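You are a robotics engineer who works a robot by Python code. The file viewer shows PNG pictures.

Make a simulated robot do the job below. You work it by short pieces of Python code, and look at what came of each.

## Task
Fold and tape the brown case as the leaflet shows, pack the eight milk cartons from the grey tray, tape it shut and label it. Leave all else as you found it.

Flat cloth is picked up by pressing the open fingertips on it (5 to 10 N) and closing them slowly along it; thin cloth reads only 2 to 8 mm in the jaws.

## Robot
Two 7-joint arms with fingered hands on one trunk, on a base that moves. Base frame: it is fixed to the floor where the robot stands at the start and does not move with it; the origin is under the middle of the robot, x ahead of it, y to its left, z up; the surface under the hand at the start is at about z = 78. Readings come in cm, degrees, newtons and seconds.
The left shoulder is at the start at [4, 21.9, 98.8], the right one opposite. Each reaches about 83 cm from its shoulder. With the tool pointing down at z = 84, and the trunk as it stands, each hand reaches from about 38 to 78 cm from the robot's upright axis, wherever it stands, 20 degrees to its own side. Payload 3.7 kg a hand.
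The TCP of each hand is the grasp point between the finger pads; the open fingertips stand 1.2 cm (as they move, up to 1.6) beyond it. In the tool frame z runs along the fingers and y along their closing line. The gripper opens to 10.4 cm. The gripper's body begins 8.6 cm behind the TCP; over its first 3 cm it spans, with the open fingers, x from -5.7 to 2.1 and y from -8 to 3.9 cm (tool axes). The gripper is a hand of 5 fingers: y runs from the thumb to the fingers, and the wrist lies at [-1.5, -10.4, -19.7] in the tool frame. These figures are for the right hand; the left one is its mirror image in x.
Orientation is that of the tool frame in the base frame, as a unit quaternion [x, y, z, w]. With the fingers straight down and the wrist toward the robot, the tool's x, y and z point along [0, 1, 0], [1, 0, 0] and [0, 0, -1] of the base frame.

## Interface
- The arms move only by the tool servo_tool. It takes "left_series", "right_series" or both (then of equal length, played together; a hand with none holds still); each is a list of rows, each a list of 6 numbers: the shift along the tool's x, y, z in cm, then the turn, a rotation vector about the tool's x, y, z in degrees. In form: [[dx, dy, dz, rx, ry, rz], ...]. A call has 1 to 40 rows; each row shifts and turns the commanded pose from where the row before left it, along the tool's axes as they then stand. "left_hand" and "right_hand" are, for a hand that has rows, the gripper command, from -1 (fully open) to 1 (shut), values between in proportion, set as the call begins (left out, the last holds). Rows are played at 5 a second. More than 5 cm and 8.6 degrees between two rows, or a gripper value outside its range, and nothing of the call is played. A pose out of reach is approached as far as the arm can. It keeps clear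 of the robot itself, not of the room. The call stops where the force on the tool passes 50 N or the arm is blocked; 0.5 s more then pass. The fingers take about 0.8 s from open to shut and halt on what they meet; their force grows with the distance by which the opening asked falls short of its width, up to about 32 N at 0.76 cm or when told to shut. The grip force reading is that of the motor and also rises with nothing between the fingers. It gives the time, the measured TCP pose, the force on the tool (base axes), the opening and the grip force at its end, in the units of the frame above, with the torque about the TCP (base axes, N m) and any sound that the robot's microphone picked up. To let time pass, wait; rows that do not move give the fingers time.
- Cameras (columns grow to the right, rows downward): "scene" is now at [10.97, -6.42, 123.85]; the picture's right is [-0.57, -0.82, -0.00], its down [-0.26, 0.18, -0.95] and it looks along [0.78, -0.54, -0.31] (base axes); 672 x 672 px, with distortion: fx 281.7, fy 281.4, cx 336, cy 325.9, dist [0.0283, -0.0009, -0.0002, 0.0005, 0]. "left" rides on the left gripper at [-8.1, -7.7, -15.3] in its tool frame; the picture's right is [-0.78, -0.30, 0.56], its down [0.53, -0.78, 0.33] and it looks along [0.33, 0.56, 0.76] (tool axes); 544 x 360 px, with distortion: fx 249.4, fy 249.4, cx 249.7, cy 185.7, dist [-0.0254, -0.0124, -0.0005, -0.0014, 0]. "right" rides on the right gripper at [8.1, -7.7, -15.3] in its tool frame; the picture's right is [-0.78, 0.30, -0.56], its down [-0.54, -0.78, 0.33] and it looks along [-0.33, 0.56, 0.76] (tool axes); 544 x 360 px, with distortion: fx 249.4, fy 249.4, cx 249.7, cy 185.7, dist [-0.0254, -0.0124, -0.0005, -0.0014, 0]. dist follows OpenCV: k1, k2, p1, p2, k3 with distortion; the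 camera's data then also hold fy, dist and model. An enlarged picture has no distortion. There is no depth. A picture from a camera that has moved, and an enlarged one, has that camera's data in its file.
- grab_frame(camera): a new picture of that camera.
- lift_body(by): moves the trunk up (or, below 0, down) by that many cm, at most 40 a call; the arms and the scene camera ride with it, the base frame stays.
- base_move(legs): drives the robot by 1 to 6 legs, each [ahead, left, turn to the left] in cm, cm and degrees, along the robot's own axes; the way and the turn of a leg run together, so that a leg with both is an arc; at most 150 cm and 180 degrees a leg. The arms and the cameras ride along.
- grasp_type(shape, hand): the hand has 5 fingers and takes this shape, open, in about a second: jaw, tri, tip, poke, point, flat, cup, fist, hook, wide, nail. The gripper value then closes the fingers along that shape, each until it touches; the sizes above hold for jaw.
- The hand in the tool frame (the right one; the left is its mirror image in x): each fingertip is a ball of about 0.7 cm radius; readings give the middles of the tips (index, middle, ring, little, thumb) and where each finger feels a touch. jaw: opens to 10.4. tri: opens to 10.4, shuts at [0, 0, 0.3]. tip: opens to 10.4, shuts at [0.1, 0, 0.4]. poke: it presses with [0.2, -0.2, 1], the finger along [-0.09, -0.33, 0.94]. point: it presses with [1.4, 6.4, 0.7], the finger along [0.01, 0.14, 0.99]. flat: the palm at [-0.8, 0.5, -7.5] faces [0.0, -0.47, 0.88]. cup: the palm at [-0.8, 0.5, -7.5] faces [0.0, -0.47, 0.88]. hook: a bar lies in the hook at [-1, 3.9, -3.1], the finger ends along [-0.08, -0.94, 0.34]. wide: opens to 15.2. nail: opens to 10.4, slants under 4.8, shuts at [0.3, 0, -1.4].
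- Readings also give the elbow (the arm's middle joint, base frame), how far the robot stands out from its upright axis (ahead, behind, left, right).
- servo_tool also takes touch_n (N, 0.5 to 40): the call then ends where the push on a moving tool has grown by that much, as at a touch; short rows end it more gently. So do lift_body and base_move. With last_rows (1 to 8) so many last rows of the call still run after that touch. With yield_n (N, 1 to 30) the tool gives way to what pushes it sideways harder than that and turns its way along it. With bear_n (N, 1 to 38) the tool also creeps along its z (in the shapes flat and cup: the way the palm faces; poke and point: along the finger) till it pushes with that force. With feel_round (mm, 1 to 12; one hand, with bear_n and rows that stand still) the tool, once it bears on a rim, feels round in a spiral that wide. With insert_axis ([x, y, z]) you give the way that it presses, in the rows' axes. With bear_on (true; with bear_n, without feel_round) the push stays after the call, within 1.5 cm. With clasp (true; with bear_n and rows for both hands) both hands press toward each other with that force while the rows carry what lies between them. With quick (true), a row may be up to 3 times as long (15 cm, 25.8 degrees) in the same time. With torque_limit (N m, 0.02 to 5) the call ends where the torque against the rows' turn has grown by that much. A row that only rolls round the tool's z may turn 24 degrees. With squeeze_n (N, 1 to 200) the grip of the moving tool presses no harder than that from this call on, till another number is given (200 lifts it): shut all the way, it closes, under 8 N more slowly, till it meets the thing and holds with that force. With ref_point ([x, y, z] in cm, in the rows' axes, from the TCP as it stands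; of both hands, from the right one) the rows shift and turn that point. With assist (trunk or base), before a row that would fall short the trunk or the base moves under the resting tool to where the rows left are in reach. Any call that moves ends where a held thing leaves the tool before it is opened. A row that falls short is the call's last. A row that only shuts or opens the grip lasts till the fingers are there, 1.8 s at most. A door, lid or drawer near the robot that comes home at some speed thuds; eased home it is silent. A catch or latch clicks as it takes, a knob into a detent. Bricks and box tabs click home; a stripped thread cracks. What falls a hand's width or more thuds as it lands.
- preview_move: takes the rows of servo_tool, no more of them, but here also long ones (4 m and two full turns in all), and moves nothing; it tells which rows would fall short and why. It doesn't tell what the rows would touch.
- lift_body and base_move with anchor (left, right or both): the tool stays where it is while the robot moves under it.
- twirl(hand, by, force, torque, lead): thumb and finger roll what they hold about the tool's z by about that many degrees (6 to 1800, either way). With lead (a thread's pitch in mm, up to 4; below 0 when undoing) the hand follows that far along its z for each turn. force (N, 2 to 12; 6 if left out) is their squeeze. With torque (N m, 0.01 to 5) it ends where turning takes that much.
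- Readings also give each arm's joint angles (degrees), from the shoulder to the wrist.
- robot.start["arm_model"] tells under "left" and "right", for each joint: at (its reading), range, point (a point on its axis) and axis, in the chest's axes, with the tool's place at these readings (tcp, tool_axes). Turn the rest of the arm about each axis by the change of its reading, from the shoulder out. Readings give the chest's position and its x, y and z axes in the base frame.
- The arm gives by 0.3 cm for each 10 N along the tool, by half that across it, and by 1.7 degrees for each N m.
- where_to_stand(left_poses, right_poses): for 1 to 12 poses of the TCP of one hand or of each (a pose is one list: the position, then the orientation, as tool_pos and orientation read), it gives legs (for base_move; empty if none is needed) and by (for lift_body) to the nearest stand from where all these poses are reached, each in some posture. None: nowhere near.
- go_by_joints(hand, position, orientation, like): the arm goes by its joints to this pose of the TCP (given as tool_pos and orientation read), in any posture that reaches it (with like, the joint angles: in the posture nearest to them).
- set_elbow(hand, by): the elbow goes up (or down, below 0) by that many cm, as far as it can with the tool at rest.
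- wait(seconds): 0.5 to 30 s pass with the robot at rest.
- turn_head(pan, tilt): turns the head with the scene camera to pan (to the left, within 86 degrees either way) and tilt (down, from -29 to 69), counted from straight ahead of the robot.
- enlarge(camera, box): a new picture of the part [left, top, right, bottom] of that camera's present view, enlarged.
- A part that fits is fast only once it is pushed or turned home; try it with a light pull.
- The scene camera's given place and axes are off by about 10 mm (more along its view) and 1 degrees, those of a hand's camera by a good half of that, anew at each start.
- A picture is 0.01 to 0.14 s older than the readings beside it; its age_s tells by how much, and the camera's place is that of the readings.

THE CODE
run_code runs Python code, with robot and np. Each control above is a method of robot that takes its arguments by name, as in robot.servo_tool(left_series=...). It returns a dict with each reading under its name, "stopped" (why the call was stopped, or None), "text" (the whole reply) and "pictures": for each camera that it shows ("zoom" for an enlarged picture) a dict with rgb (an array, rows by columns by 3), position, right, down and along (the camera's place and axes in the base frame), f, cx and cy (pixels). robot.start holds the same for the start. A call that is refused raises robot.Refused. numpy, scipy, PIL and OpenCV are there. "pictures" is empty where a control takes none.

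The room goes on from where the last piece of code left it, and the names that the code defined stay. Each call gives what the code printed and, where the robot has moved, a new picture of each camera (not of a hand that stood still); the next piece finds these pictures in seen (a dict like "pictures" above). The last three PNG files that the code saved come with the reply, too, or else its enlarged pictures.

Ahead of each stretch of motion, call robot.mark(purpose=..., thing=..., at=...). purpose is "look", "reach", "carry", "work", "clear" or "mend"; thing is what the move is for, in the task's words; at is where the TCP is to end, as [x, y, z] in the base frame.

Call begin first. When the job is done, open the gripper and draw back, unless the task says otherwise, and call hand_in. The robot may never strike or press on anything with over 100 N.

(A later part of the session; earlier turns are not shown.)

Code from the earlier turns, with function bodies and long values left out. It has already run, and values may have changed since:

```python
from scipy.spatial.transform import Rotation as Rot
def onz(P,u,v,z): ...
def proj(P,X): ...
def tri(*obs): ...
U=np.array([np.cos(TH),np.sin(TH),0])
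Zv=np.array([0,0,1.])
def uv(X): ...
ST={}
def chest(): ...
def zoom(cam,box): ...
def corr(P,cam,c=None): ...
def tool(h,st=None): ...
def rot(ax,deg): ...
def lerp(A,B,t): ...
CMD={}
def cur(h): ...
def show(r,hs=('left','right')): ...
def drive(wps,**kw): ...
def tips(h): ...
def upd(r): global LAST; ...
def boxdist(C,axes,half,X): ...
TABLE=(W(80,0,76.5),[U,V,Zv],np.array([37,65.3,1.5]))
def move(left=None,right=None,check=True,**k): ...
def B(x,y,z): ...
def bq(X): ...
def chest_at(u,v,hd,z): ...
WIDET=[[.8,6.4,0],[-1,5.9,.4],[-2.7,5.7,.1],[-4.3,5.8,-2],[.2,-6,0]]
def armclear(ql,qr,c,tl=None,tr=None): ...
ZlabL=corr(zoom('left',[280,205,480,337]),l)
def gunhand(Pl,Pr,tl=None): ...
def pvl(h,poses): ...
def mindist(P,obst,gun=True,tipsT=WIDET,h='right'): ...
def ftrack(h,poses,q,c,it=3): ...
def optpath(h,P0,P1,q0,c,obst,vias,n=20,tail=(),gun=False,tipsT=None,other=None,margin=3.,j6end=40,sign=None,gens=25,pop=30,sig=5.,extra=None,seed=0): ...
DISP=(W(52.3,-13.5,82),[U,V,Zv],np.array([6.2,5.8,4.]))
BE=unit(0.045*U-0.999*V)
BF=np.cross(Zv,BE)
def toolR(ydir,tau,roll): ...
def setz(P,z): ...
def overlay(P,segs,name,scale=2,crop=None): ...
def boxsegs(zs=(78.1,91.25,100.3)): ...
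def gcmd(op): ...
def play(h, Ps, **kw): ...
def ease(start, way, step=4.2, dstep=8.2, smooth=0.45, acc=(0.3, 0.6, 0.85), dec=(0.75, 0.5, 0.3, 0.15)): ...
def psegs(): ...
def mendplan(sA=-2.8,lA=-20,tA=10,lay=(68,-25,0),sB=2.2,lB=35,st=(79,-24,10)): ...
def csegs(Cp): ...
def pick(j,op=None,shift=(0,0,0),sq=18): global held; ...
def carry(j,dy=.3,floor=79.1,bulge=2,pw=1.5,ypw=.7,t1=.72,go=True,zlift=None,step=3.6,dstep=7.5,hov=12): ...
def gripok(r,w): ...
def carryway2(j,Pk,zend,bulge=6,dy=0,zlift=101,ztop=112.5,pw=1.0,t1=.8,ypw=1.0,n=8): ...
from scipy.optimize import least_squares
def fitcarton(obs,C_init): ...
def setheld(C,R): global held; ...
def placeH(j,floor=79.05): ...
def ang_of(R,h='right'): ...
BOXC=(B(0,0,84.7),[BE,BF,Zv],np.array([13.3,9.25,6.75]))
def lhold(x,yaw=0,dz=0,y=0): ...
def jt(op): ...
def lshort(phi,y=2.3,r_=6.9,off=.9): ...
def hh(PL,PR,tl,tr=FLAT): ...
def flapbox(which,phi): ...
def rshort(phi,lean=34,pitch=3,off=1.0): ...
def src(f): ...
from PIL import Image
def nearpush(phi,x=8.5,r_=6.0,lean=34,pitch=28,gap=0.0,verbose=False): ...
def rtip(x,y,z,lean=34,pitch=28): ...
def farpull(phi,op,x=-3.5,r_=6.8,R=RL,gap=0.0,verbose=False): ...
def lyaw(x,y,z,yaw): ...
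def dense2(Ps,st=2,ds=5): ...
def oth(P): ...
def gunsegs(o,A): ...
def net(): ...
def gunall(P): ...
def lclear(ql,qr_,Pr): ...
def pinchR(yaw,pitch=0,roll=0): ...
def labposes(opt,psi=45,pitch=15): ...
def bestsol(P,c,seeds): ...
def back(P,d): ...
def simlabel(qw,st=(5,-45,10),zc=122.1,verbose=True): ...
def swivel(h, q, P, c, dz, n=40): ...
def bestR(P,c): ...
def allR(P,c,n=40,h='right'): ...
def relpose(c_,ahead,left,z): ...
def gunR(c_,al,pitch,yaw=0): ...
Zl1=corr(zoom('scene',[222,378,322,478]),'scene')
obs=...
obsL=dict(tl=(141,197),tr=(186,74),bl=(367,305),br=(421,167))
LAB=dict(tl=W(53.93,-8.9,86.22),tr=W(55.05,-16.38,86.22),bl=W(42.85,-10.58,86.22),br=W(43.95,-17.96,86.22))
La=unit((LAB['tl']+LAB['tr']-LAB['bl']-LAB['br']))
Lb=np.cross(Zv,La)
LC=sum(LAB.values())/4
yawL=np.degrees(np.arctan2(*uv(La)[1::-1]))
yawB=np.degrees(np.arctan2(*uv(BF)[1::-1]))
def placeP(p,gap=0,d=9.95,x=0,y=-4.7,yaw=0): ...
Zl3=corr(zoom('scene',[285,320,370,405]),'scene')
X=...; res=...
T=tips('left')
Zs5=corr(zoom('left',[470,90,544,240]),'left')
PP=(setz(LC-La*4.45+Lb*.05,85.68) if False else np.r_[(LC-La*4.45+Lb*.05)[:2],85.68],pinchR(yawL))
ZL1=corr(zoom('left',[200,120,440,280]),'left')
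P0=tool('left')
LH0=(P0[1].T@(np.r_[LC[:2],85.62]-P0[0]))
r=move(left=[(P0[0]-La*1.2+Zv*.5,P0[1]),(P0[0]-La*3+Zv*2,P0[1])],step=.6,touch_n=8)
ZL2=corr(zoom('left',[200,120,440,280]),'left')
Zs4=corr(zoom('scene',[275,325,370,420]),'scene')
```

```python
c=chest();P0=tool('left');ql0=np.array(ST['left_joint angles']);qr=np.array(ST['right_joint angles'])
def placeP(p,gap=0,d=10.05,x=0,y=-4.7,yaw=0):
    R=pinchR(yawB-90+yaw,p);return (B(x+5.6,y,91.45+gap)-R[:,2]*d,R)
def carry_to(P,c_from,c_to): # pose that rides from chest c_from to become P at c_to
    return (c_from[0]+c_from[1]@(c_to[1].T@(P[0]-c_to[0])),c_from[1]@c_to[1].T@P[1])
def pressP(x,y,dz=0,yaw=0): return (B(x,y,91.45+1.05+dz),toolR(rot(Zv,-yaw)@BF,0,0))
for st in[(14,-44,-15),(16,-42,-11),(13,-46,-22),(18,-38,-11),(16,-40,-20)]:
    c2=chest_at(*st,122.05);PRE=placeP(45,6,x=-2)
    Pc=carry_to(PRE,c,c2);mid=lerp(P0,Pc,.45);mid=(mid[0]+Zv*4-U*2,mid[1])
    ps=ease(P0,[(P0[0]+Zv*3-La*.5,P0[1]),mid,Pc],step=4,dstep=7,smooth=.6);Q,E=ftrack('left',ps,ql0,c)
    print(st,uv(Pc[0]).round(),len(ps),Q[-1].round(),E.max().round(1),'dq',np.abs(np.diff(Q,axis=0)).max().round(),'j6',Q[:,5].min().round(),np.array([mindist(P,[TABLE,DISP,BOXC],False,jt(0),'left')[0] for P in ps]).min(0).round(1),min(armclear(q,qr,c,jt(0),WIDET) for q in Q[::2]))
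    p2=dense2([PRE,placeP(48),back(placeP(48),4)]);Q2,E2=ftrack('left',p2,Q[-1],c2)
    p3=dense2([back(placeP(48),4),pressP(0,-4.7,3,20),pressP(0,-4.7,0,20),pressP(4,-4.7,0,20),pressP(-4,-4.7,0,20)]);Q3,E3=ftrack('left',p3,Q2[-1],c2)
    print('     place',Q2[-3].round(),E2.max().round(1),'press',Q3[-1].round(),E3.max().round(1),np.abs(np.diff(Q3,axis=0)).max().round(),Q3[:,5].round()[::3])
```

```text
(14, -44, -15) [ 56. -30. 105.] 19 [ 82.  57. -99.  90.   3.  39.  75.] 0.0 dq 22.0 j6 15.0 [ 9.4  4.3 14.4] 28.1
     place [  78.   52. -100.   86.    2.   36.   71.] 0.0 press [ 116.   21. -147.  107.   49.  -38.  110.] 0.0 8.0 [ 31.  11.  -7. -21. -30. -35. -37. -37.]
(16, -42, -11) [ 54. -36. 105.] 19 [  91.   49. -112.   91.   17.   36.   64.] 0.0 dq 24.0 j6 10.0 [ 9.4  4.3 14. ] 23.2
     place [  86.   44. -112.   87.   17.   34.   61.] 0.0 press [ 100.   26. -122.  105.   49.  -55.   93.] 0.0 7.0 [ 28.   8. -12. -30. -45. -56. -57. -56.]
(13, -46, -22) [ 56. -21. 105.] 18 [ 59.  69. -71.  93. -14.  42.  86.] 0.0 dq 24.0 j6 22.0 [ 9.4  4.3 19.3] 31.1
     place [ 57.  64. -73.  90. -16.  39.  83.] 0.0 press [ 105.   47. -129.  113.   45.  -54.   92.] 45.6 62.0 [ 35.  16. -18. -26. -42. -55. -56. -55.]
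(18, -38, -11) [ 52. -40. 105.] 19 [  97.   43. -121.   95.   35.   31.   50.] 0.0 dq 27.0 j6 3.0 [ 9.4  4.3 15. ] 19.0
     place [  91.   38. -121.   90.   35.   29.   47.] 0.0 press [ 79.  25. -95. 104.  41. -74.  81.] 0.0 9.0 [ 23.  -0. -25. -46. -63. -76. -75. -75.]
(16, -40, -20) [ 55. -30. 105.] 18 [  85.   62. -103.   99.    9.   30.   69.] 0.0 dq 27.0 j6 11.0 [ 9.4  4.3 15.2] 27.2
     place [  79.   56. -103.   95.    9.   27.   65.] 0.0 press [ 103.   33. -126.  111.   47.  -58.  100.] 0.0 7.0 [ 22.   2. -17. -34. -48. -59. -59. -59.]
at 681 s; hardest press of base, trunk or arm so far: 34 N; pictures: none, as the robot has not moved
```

```python
STL=(16,-42,-11);c2=chest_at(*STL,122.05);PRE=placeP(45,6,x=-2);Pc=carry_to(PRE,c,c2)
P1=(P0[0]+Zv*3-La*.3,P0[1]);q1=ftrack('left',[P1],ql0,c)[0][-1]
vias=[(lerp(P1,Pc,t)[0]+Zv*3-U*2,lerp(P1,Pc,t)[1]) for t in(.33,.67)]
LBP=optpath('left',P1,Pc,q1,c,[BOXC,DISP,TABLE],vias,n=18,gun=False,tipsT=jt(0),sign=1,j6end=35,gens=25,pop=30,sig=4.,margin=5.,extra=lambda Q:0.05*(np.maximum(0,35-Q[:,5])**2).sum())
def labcorners(P): return np.array([P[0]+P[1]@np.array([sx*3.75,-.14,4.46+sz_*5.6]) for sx,sz_ in((1,1),(-1,1),(-1,-1),(1,-1))])
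ps=ease(P0,[P1]+LBP,step=3.2,dstep=6,smooth=.2);Q,E=ftrack('left',ps,ql0,c);print(len(ps),np.abs(np.diff(Q,axis=0)).max().round(),Q[:,5].min().round())
print(np.array([[boxdist(*o,labcorners(P)).min() for o in(DISP,BOXC,TABLE)] for P in ps]).T.round(1))
pvl('left',ps)
p2=dense2([PRE,placeP(48),back(placeP(48),4)]);Q2,E2=ftrack('left',p2,Q[-1],c2)
p3=dense2([back(placeP(48),4),pressP(0,-4.7,3,20),pressP(0,-4.7,0,20),pressP(4,-4.7,0,20),pressP(-4,-4.7,0,20)]);Q3,E3=ftrack('left',p3,Q2[-1],c2)
print('     place',Q2[-3].round(),E2.max().round(1),'press',Q3[-1].round(),E3.max().round(1),np.abs(np.diff(Q3,axis=0)).max().round(),Q3[:,5].round()[::3])
```

```text
cost 89.3 maxstep 9.0 err 0.0
[[ 42  42  42  43  43  44  44  45  46  46  47  48  49  50  51  52  53  54]
 [-16 -17 -19 -20 -21 -22 -23 -24 -25 -26 -27 -28 -30 -31 -32 -33 -34 -36]
 [ 91  92  93  94  95  96  96  97  98  99 100 101 102 102 103 103 104 105]]
   [-28.  20. -18.  98.  33.  68. -33.]
   [-21.  39. -25. 100.  26.  63. -17.]
   [ -4.  54. -34. 100.  17.  57.   3.]
   [ 16.  60. -46. 101.   7.  50.  28.]
   [ 37.  60. -57. 100.  -5.  43.  54.]
   [ 56.  55. -70.  96. -15.  37.  77.]
   [ 68.  50. -79.  91. -21.  36.  92.]
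clear [14.  5.  8.]
25 11.0 36.0
[[ 2.4  4.2  4.9  5.3  6.2  7.   7.6  8.2  8.9  9.4 10.  10.6 11.4 12.1 12.8 13.7 14.7 16.  17.5 19.4 21.4 22.9 23.9 24.4 24.7]
 [22.1 22.1 20.9 19.4 18.2 17.1 16.2 15.6 15.2 15.  14.7 13.7 12.8 12.1 11.7 11.3 11.  10.7 10.3  9.6  8.8  8.2  7.9  7.7  7.6]
 [10.4 12.2 12.9 13.3 13.7 14.  14.4 14.7 15.  15.3 15.5 15.7 15.9 16.1 16.3 16.6 16.8 17.2 17.6 18.  18.5 18.9 19.1 19.3 19.3]]
25 every row is in reach
     place [ 65.  45. -81.  87. -23.  34.  89.] 0.0 press [ 117.   10. -147.  105.   51.  -36.  115.] 0.0 14.0 [ 29.   9. -12. -23. -29. -33. -35. -35.]
at 681 s; hardest press of base, trunk or arm so far: 34 N; pictures: scene
```

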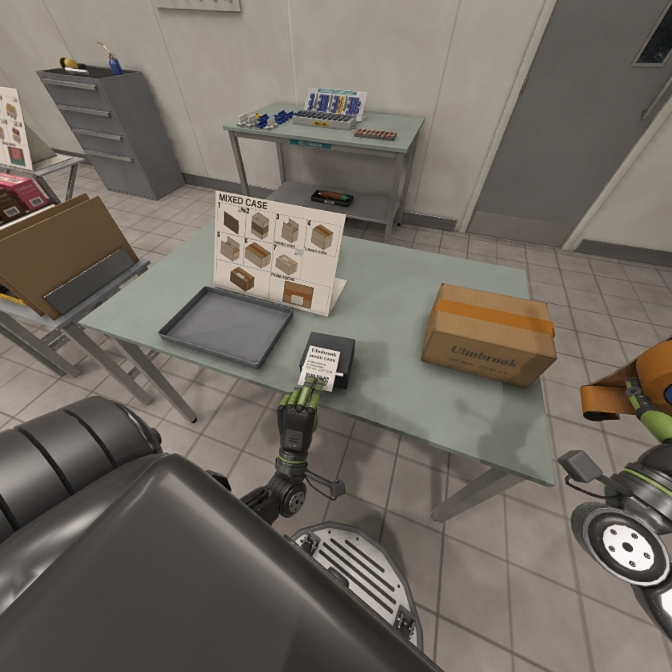

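```python
CMD.pop('left',None)
robot.mark(purpose='carry',thing='label to the top of the case',at=list(placeP(48)[0]))
r=play('left',ps);show(r,['left']);print(ST['left_fingertips'])
ZL2=corr(zoom('left',[200,150,440,310]),'left');overlay(ZL2,[list(labcorners(tool('left'))[[0,1,2,3,0]])],'b.png',2)
```

```text
stopped: None t 687.3
left uv [ 54.37 -35.96 104.7 ] F [ 0.15 -0.81 -0.9 ] T [ 0.03 -0.02  0.02] gap 0.0 grip 11.3 q [67.9, 50.3, -78.1, 91.7, -20.8, 35.8, 92.3]
  | left_touch: [[-0.79, -0.17, 0.25], [1.02, -0.01, 0.24], -, -, [-0.07, -0.16, 0.36]]
  | right_touch: [[0.56, 5.89, -2.44], [-1.15, 5.86, 0.23], [-2.62, 5.63, -2.37], [-4.05, 4.88, -2.42], [0.29, -4.61, -2.58]]
  | left joints allow a turn about the tool's z of: [360.0, -240.0]
  | hardest press of base, trunk or arm so far: 34 N
[[-0.78, 0.2, 0.47], [0.94, 0.45, 0.3], [2.63, -0.35, -6.58], [3.69, -0.6, -7.03], [0.04, -0.7, 0.22]]
at 687 s; hardest press of base, trunk or arm so far: 34 N; pictures: scene, left, b.png
```

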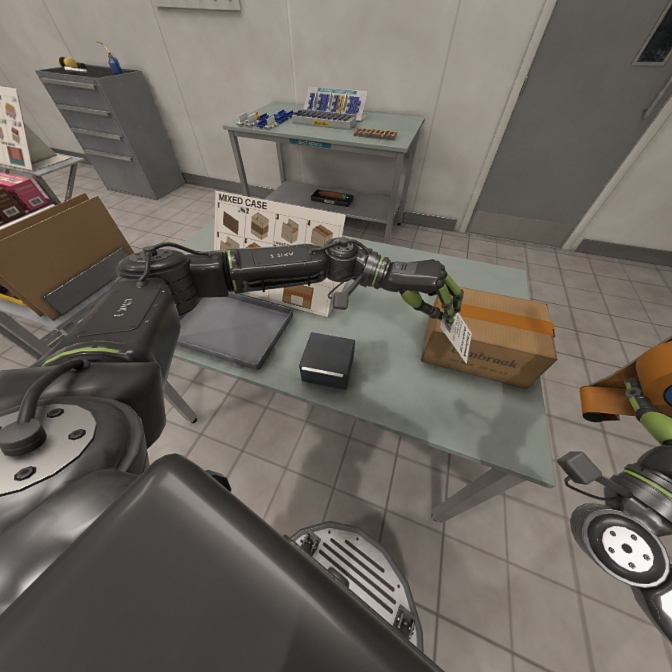

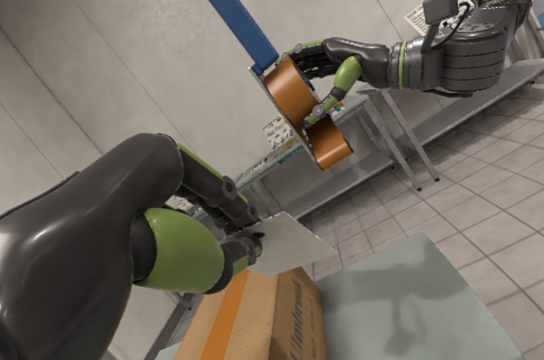

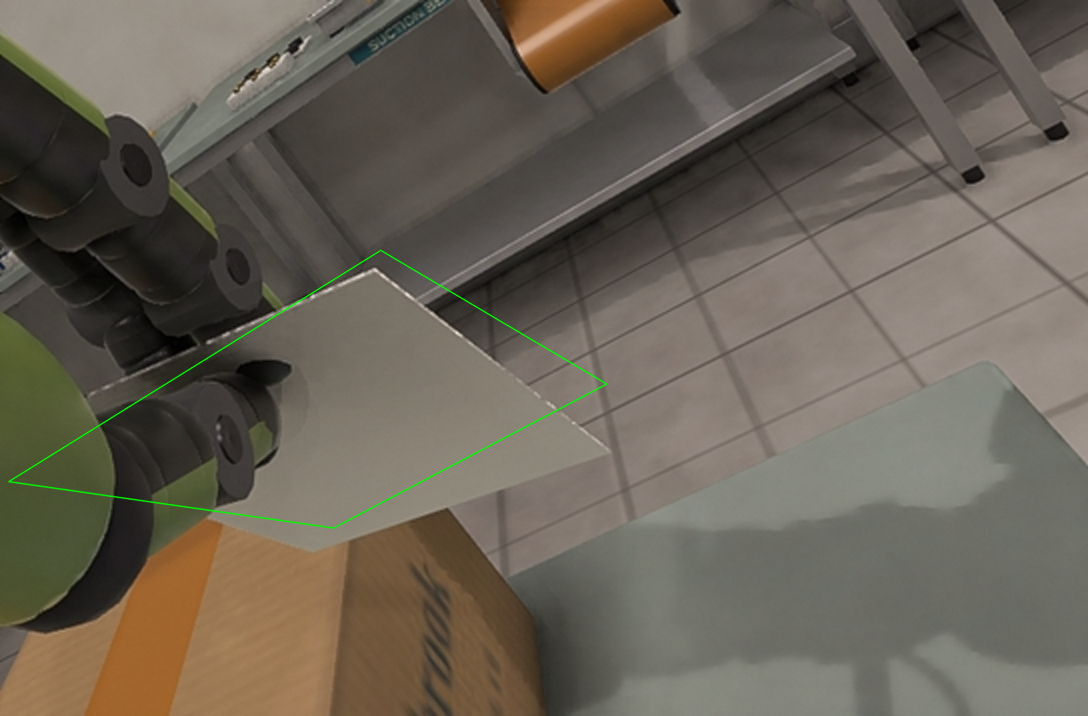

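```python
Zs4=corr(zoom('scene',[420,290,500,370]),'scene');overlay(Zs4,[list(labcorners(tool('left'))[[0,1,2,3,0]])],'a.png',1)
LCN=np.array([[3.75,0,5.6],[-3.75,0,5.6],[-3.75,0,-5.6],[3.75,0,-5.6]]) # far-left, far-right, near-right, near-left in label axes (x left, y up, z along)
def fitlabel(obs_,x0=None,P=None,wprior=1.):
    P=tool('left') if P is None else P
    def pose(x): R=Rot.from_rotvec(np.radians(x[3:])).as_matrix();return np.array([0,-.14,.27])+x[:3]+R@np.array([.07,0,4.19]),R
    def res(x):
        o,R=pose(x);out=[]
        for Pc_,k,u,v,w in obs_: out+=list((proj(Pc_,P[0]+P[1]@(o+R@LCN[k]))[0]-[u,v])*w)
        return np.r_[out,x[:3]*np.array([3,10,3])*wprior,x[3:]*.02]
    so=least_squares(res,np.zeros(6));print('fit',so.x.round(2),so.fun.round(1));return pose(so.x)
LH=fitlabel([(ZL2,2,375/2,268/2,1),(ZL2,1,611/2,452/2,1),(ZL2,0,313/2,551/2,1)])
def labw(P,LH_=None):
    o,R=LH if LH_ is None else LH_;return np.array([P[0]+P[1]@(o+R@k) for k in LCN])
overlay(ZL2,[list(labw(tool('left'))[[0,1,2,3,0]])],'b.png',2);overlay(Zs4,[list(labw(tool('left'))[[0,1,2,3,0]])],'a.png',1)
T=np.array(ST['left_fingertips'])[[0,1,4]];print('tips over plane',((T-LH[0])@LH[1][:,1]).round(2),'along',((T-LH[0])@LH[1][:,2]+5.6).round(2))
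```

```text
fit [ 0.08  0.05 -0.27  5.78  1.94  7.47] [ 0.1  0.1  0.  -0.1  0.   0.1  0.2  0.5 -0.8  0.1  0.   0.1]
tips over plane [ 0.44  0.45 -0.57] along [1.81 1.69 1.69]
at 687 s; hardest press of base, trunk or arm so far: 34 N; pictures: b.png, a.png
```

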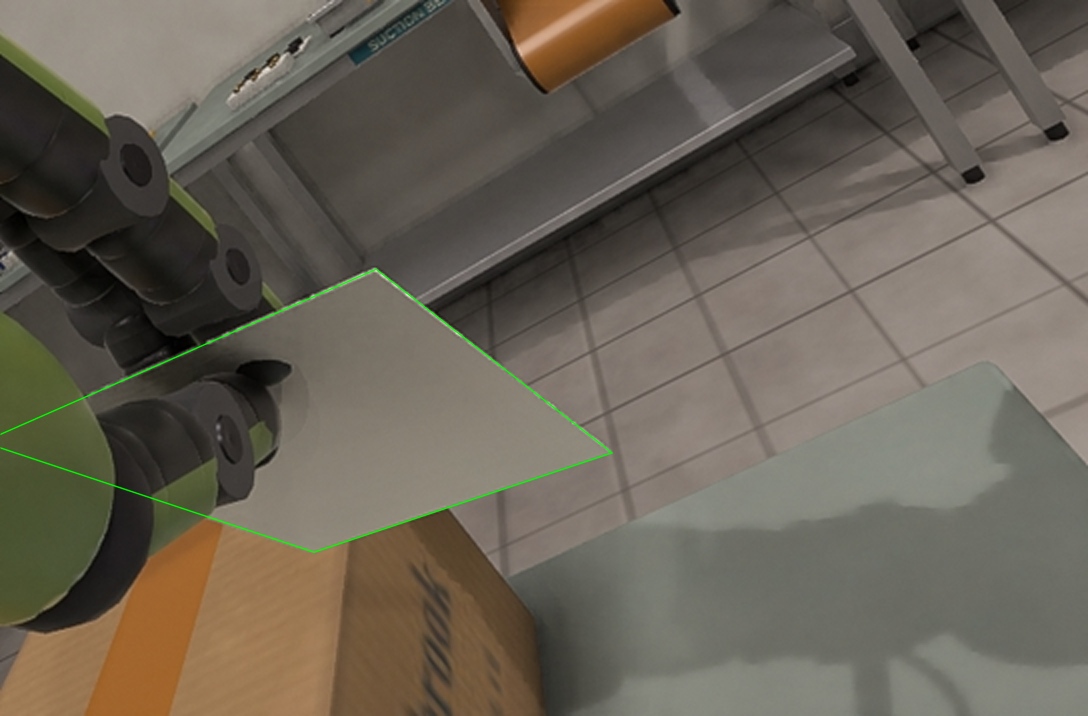

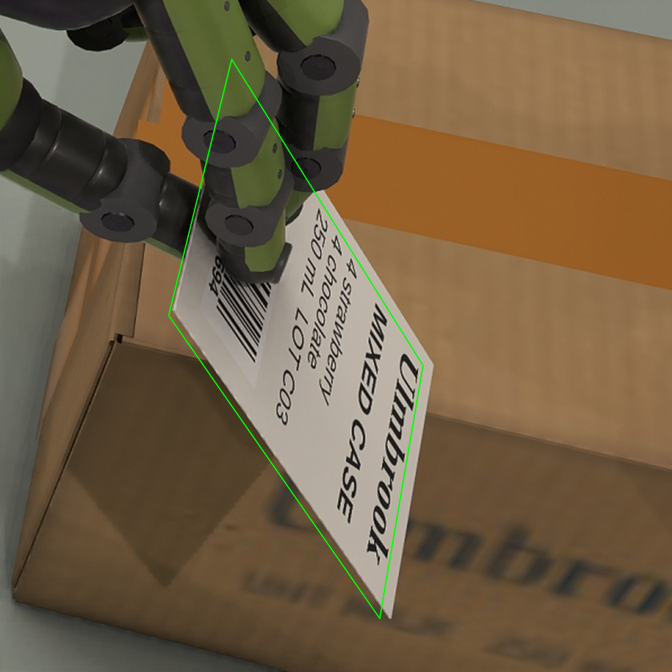

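```python
robot.mark(purpose='carry',thing='label to the top of the case',at=list(placeP(48)[0]))
r=drive([STL]);show(r,['left']);print(ST['left_fingertips'],bq(tool('left')[0]))
ZL2=corr(zoom('left',[200,150,440,310]),'left');overlay(ZL2,[list(labw(tool('left'))[[0,1,2,3,0]])],'b.png',2)
PLf=corr(robot.grab_frame(camera='left')['pictures']['left'],'left')
def ln(a,b,n=10): return [np.array(a)*(1-t)+np.array(b)*t for t in np.linspace(0,1,n)]
tgt=[B(-5.6,-8.45,91.4),B(5.6,-8.45,91.4),B(5.6,-.95,91.4),B(-5.6,-.95,91.4),B(-5.6,-8.45,91.4)]
edges=[ln(B(-5,-9.2,91.3),B(13,-9.2,91.3)),ln(B(13,-9.2,91.3),B(13,9.2,91.3)),ln(B(-5,0,91.4),B(13,0,91.4))]
overlay(PLf,edges+[ln(a,b) for a,b in zip(tgt[:-1],tgt[1:])],'c.png',2)
Zs4=corr(zoom('scene',[380,270,570,460]),'scene');overlay(Zs4,[list(labw(tool('left'))[[0,1,2,3,0]]),tgt]+boxsegs((91.3,)),'a.png',1)
```

```text
drive None [ 16.18 -41.52 -11.2 ]
stopped: None t 689.4
left uv [ 67.95 -45.46 104.74] F [-0.39  0.37  0.  ] T [-0.04  0.01  0.  ] gap 0.0 grip 12.1 q [68.0, 50.4, -78.2, 91.7, -20.8, 35.9, 92.5]
  | left_touch: [[-0.81, -0.19, 0.33], [1.03, 0.07, 0.36], -, -, [0.01, -0.27, 0.33]]
  | right_touch: [[0.59, 5.9, -2.38], [-1.07, 5.9, 0.43], [-2.58, 5.59, -2.37], [-4.08, 4.92, -2.46], [0.3, -4.62, -2.61]]
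  | hardest press of base, trunk or arm so far: 34 N
[[-0.78, 0.2, 0.47], [0.94, 0.45, 0.3], [2.63, -0.35, -6.58], [3.69, -0.6, -7.03], [-0.05, -0.7, 0.16]] [ -3.41  -4.6  104.74]
at 689 s; hardest press of base, trunk or arm so far: 34 N; pictures: scene, right, left, b.png, c.png, a.png
```

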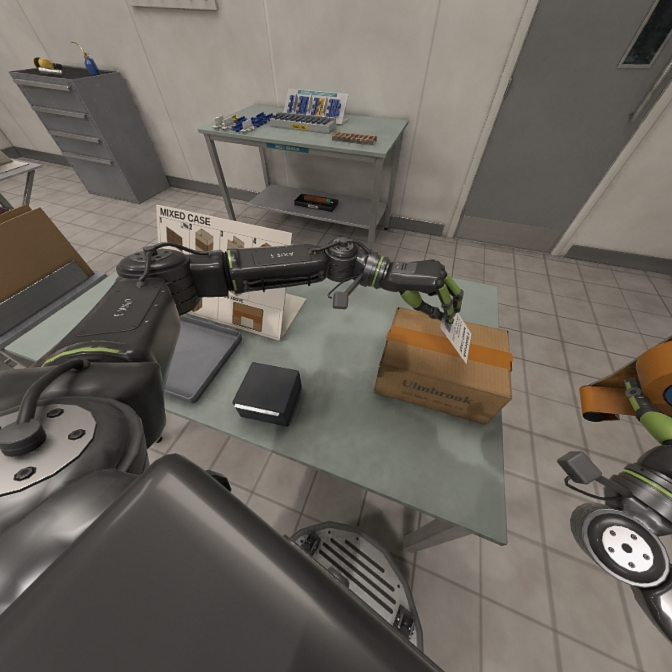

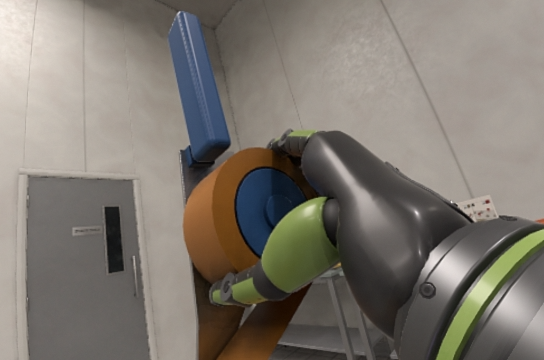

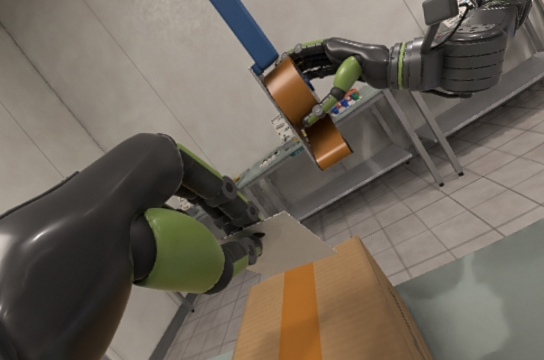

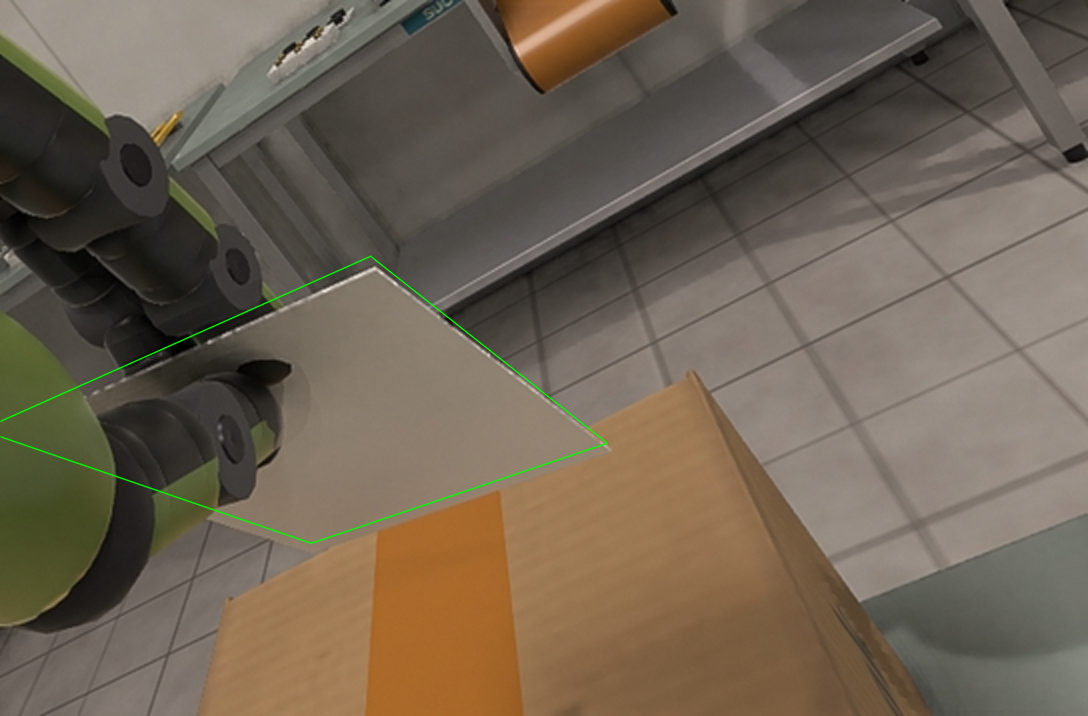

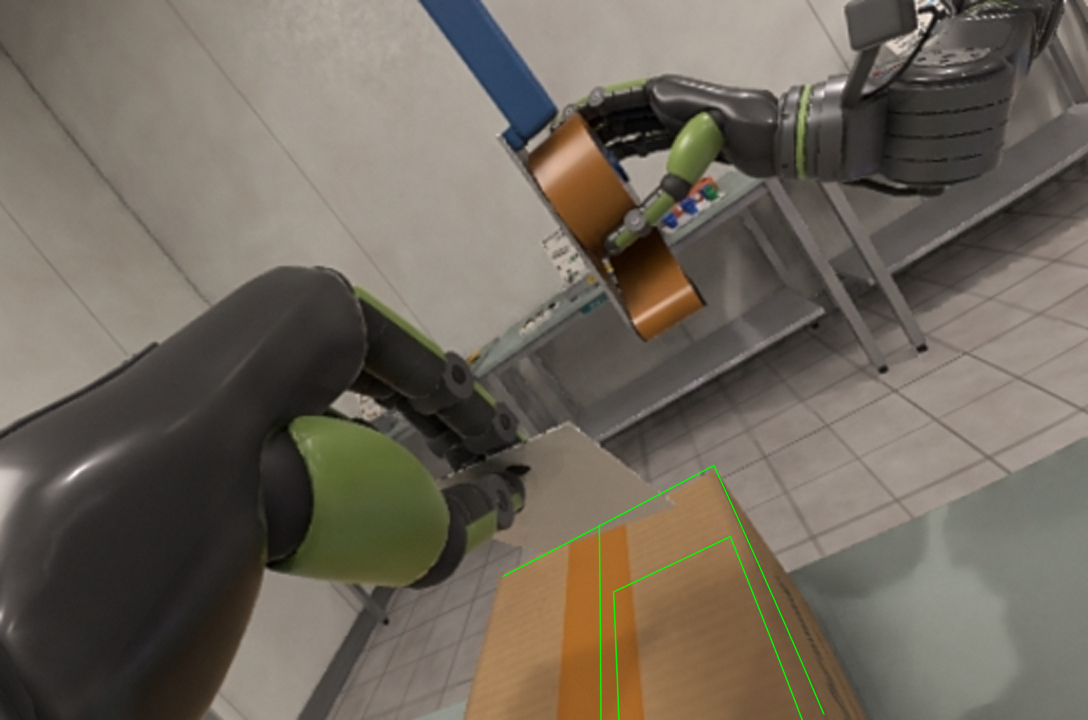

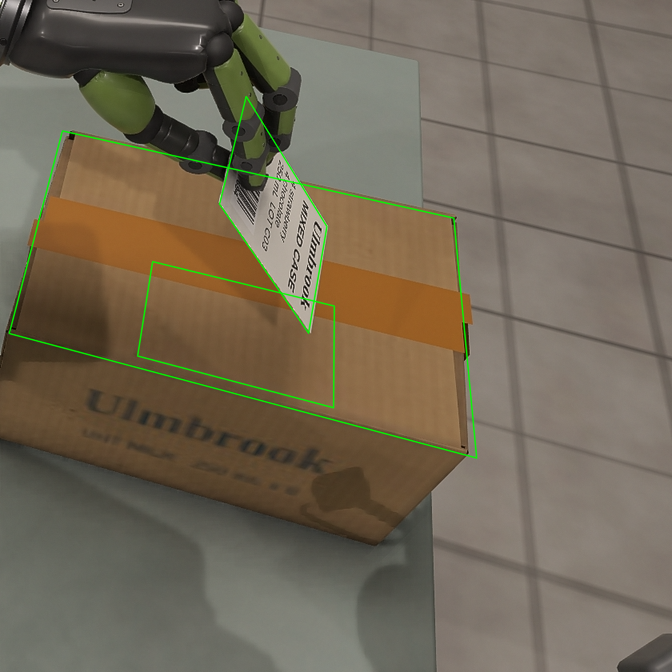

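```python
def layP(th,gap=0,x=5.5,y=-4.7,yaw=0):
    Rl=pinchR(yawB-90+yaw,th);o=B(x,y,91.42+gap)-Rl[:,2]*5.6;R=Rl@LH[1].T;return (o-R@LH[0],R)
PLAY=layP(55,-0.05);print(bq(PLAY[0]).round(2),[bq(x).round(2).tolist() for x in labw(PLAY)])
CMD.pop('left',None)
w_=[layP(55,1.5),PLAY];ps=ease(tool('left'),w_,step=1.6,dstep=4,smooth=.3,acc=(.5,),dec=(.6,.4,.25))
Q,E=ftrack('left',ps,ST['left_joint angles'],chest());print(len(ps),Q[-1].round(),Q[:,5].min().round(),E.max())
if 'every row' in pvl('left',ps):
    robot.mark(purpose='carry',thing='label: lay its edge on the top of the case',at=list(PLAY[0]))
    r=play('left',ps+[ps[-1]]);show(r,['left']);print(ST['left_fingertips'],[bq(x).round(2).tolist() for x in labw(tool('left'))])
    ZL2=corr(zoom('left',[200,150,440,310]),'left');overlay(ZL2,[list(labw(tool('left'))[[0,1,2,3,0]]),ln(tgt[1],tgt[2])],'b.png',2)
    Zs4=corr(zoom('scene',[400,300,500,400]),'scene');overlay(Zs4,[tgt],'a.png',1)
```

```text
[-0.04 -4.84 99.46] [[5.5, -0.95, 91.37], [5.5, -8.45, 91.37], [-0.92, -8.45, 100.54], [-0.92, -0.95, 100.54]]
7 [ 68.  45. -85.  90. -23.  26.  98.] 26.0 3.46939263222706e-08
7 every row is in reach
stopped: None t 691.1
left uv [ 67.94 -48.63  99.51] F [-0.77  0.97  1.2 ] T [-0.    0.01  0.01] gap 0.0 grip 11.8 q [67.6, 45.0, -84.4, 90.2, -23.0, 26.6, 97.8]
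  | left_touch: [[-0.82, -0.26, 0.3], [1.02, 0.04, 0.29], -, -, [-0.03, -0.22, 0.33]]
  | right_touch: [[0.5, 5.88, -2.38], [-1.07, 5.92, 0.31], [-2.56, 5.62, -2.39], [-4.08, 4.93, -2.42], [0.29, -4.58, -2.6]]
  | left joints allow a turn about the tool's z of: [360.0, -230.0]
  | hardest press of base, trunk or arm so far: 34 N
[[-0.78, 0.2, 0.47], [0.94, 0.45, 0.3], [2.63, -0.35, -6.58], [3.69, -0.6, -7.03], [-0.05, -0.7, 0.16]] [[5.31, -0.85, 91.43], [5.3, -8.35, 91.42], [-1.12, -8.36, 100.59], [-1.12, -0.86, 100.6]]
at 691 s; hardest press of base, trunk or arm so far: 34 N; pictures: scene, left, b.png, a.png
```

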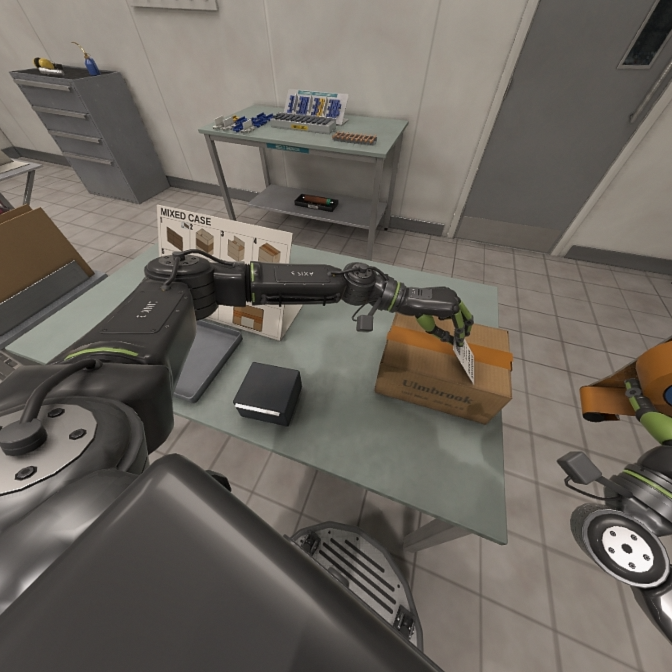

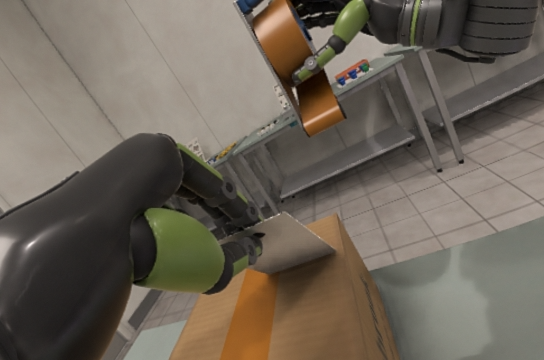

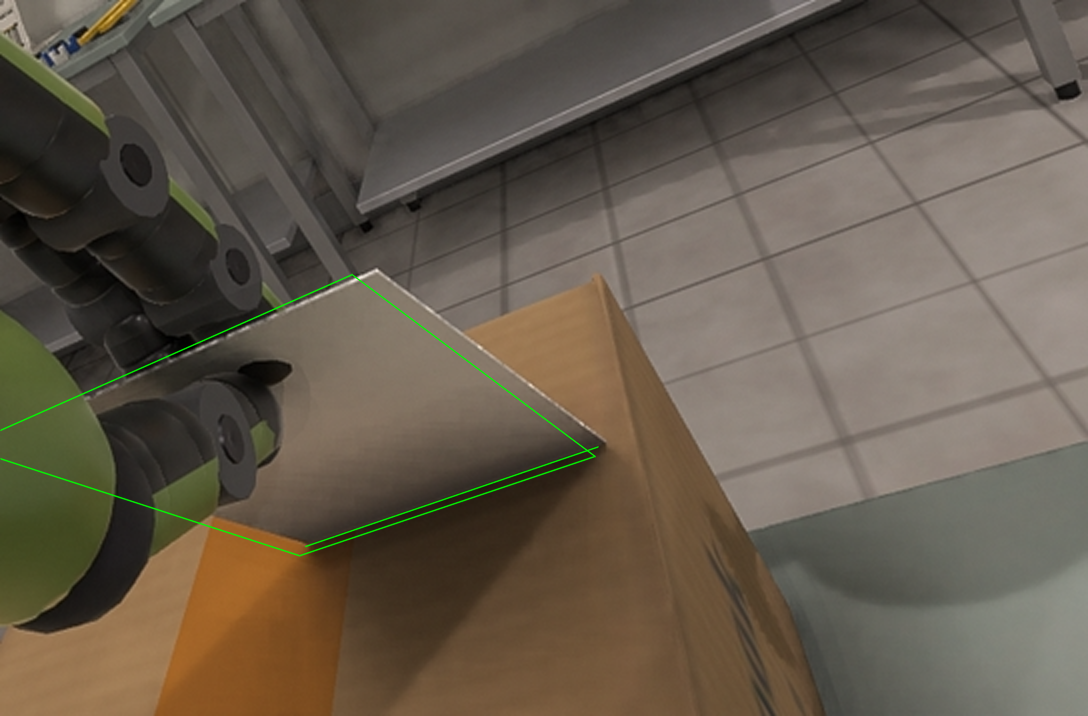

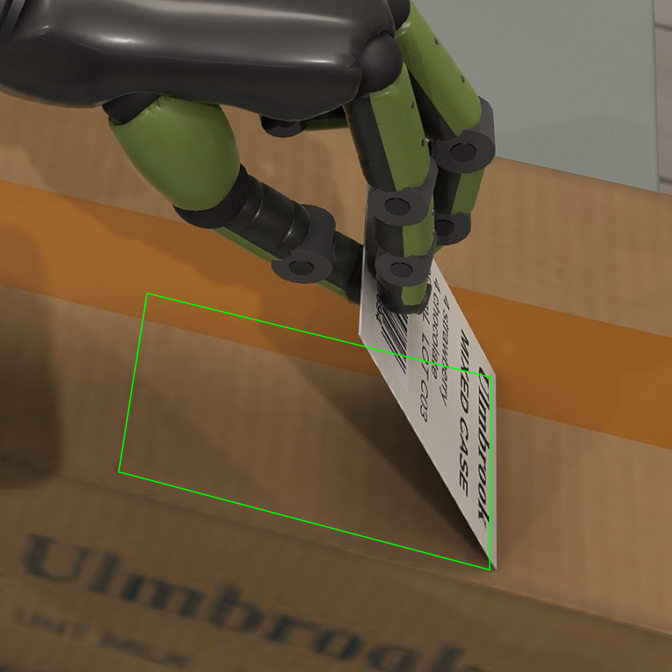

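```python
robot.mark(purpose='clear',thing='label: let go',at=list(PLAY[0]-PLAY[1][:,2]*3.5))
r=upd(robot.servo_tool(left_series=[[0]*6],left_hand=gcmd(1.6)));show(r,['left']);print(ST['left_fingertips'])
ZL2=corr(zoom('left',[200,150,440,310]),'left');overlay(ZL2,[ln(tgt[1],tgt[2])],'b.png',2)
Zs4=corr(zoom('scene',[400,300,500,400]),'scene');overlay(Zs4,[tgt],'a.png',1)
```

```text
stopped: None t 692.4
left uv [ 67.93 -48.66  99.5 ] F [0.51 0.56 0.5 ] T [-0.   -0.02 -0.01] gap 1.81 grip 0.1 q [67.6, 45.0, -84.4, 90.2, -23.0, 26.6, 97.8]
  | left_mean force: [-0.05, 0.08, 0.09]
  | right_mean force: [0.04, -0.08, -4.03]
  | right_touch: [[0.58, 5.88, -2.42], [-1.17, 5.95, 0.27], [-2.65, 5.63, -2.4], [-4.11, 4.87, -2.38], [0.28, -4.56, -2.6]]
  | left joints allow a turn about the tool's z of: [360.0, -230.0]
  | hardest press of base, trunk or arm so far: 34 N
[[-0.9, 1.53, 0.45], [0.95, 1.42, 0.29], [2.53, -0.72, -5.7], [3.68, -0.66, -6.44], [0.06, -1.59, 0.21]]
at 692 s; hardest press of base, trunk or arm so far: 34 N; pictures: scene, left, b.png, a.png
```

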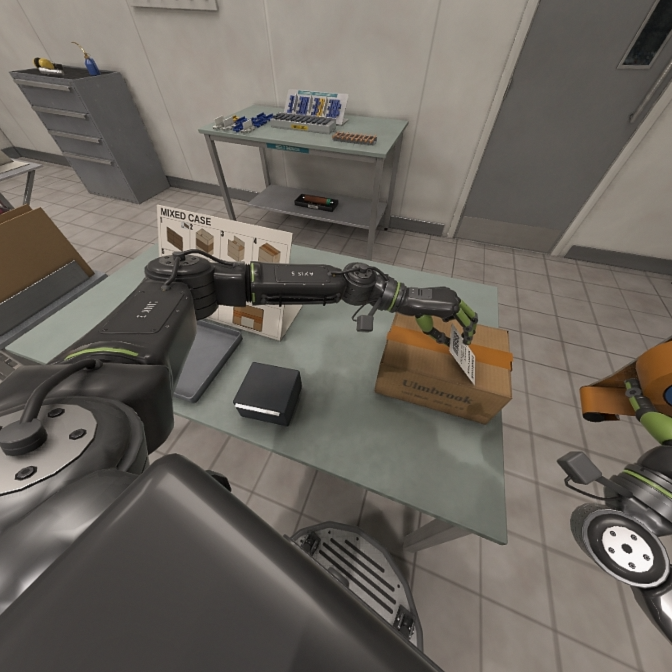

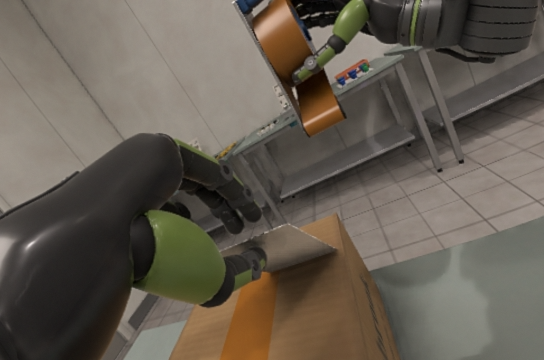

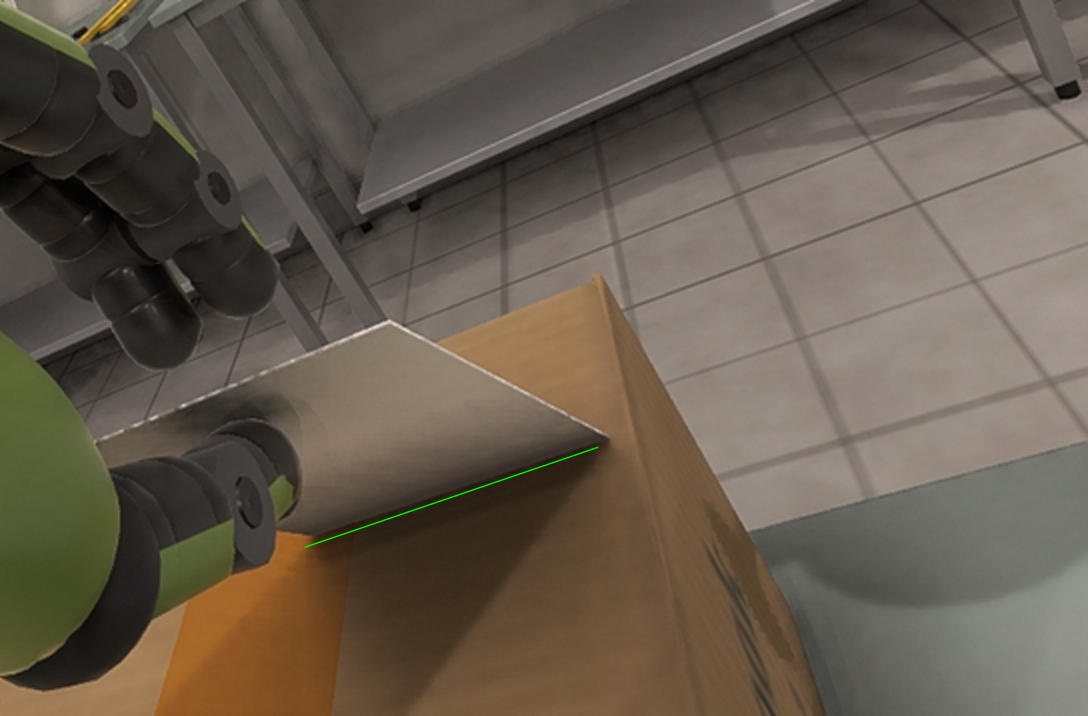

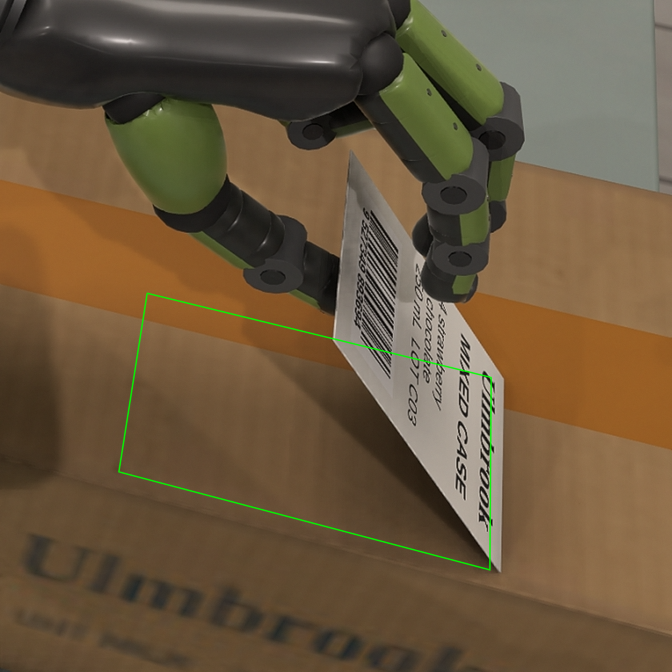

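```python
P0=cur('left');d_=-BE*np.cos(np.radians(36))+Zv*np.sin(np.radians(36))
r=play('left',[(P0[0]+d_*t,P0[1]) for t in(.5,1.3,2.2,3.1,3.8,4.1,4.1)]);show(r,['left']);print(r.get('heard'))
ZL2=corr(zoom('left',[180,180,420,340]),'left');overlay(ZL2,[ln(a,b) for a,b in zip(tgt[:-1],tgt[1:])],'b.png',2)
Zs4=corr(zoom('scene',[400,300,500,400]),'scene');overlay(Zs4,[tgt],'a.png',1)
```

```text
stopped: None t 693.9
left uv [ 67.73 -45.39 101.83] F [-0.46 -0.43 -0.2 ] T [ 0.05 -0.01 -0.02] gap 1.85 grip 0.1 q [69.9, 50.8, -84.2, 93.6, -22.4, 29.4, 99.6]
  | right_touch: [[0.54, 5.87, -2.34], [-1.14, 5.97, 0.29], [-2.63, 5.57, -2.39], [-4.1, 4.84, -2.36], [0.3, -4.6, -2.58]]
  | left joints allow a turn about the tool's z of: [360.0, -230.0]
  | hardest press of base, trunk or arm so far: 34 N
None
at 694 s; hardest press of base, trunk or arm so far: 34 N; pictures: scene, left, b.png, a.png
```

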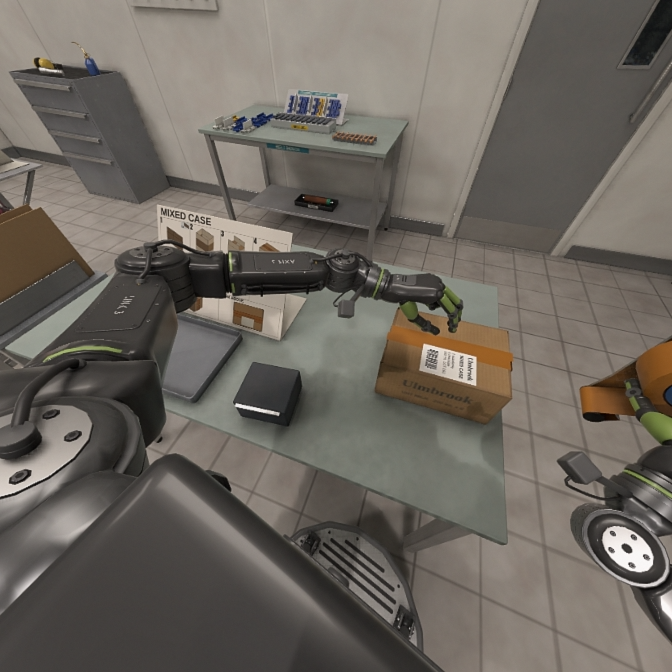

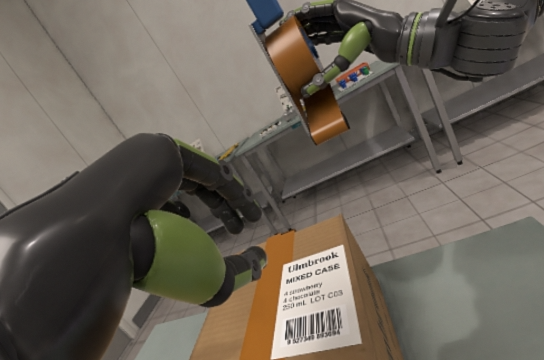

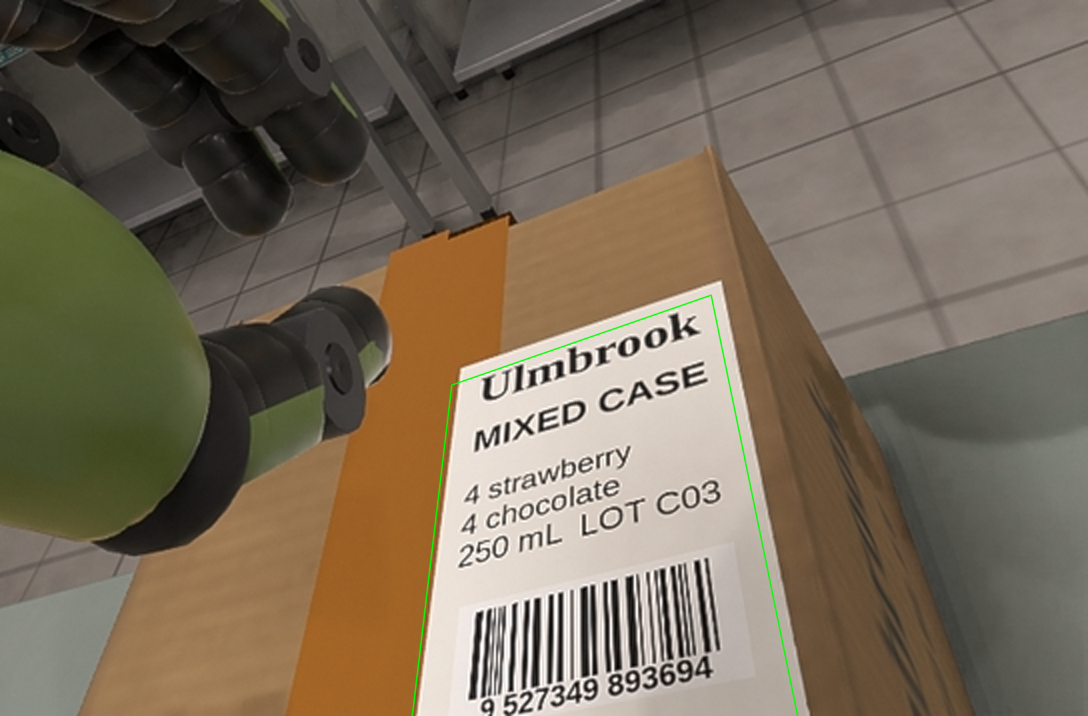

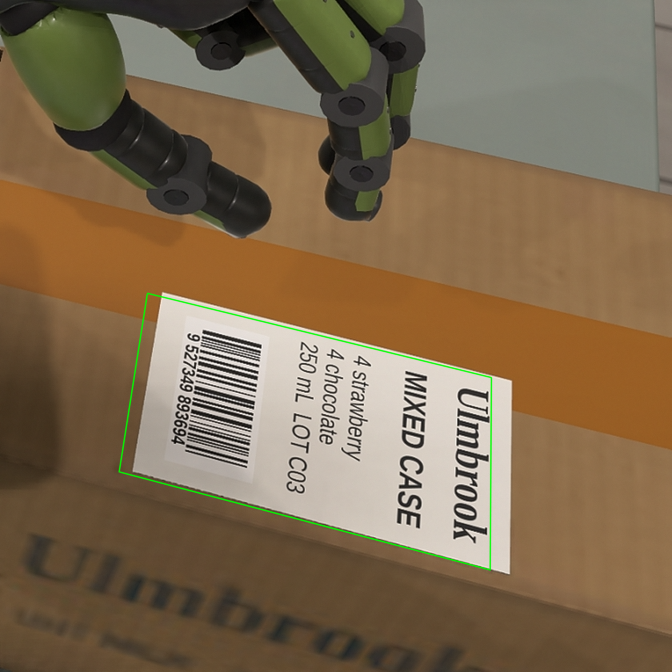

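```python
for k,(u,v) in dict(a=(162,293),b=(512,381),c=(510,573),d=(132,471)).items(): print(bq(onz(Zs4,u,v,91.45)).round(2),end=' ')
print()
c=chest();P0=cur('left');ql0=np.array(ST['left_joint angles'])
for yaw in(15,30,45):
    PA=pressP(.5,-4.7,1.2,yaw);m=lerp(P0,PA,.6);m=(m[0]+Zv*1.5,m[1])
    ps=ease(P0,[m,PA],step=3,dstep=7.5,smooth=.6);tail=dense2([PA,pressP(.5,-4.7,-.3,yaw),pressP(-3.9,-4.7,-.3,yaw),pressP(4.3,-4.7,-.3,yaw)])
    Q,E=ftrack('left',ps+tail,ql0,c);print(yaw,len(ps),Q[len(ps)-1].round(),Q[-1].round(),E.max().round(1),np.abs(np.diff(Q,axis=0)).max().round(),Q[len(ps):,5].max().round(),np.array([mindist(P,[BOXC],False,jt(3),'left')[0] for P in ps]).min().round(1),min(armclear(q,ST['right_joint angles'],c,jt(3),WIDET) for q in Q[::3]),min(gunhand(P,tool('right'),jt(3)) for P in ps+tail))
    pvl('left',ps+tail)
```

```text
[-5.12 -0.84 91.45] [ 6.24 -0.94 91.45] [ 6.17 -8.42 91.45] [-5.21 -8.34 91.45] 
15 15 [ 119.   -1. -147.   99.   64.  -37.  117.] [ 114.   -5. -144.   92.   67.  -39.  113.] 0.0 17.0 -37.0 1.1 8.1 7.2
23 every row is in reach
30 13 [ 119.    4. -147.  100.   55.  -28.  107.] [ 115.   -2. -145.   93.   60.  -29.  105.] 0.0 30.0 -29.0 1.1 8.5 10.1
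21 every row is in reach
45 11 [ 102.   23. -122.   98.   59.  -38.   65.] [  99.   16. -121.   92.   59.  -38.   66.] 0.0 84.0 -36.0 1.1 7.9 12.7
19 every row is in reach
at 694 s; hardest press of base, trunk or arm so far: 34 N; pictures: scene
```

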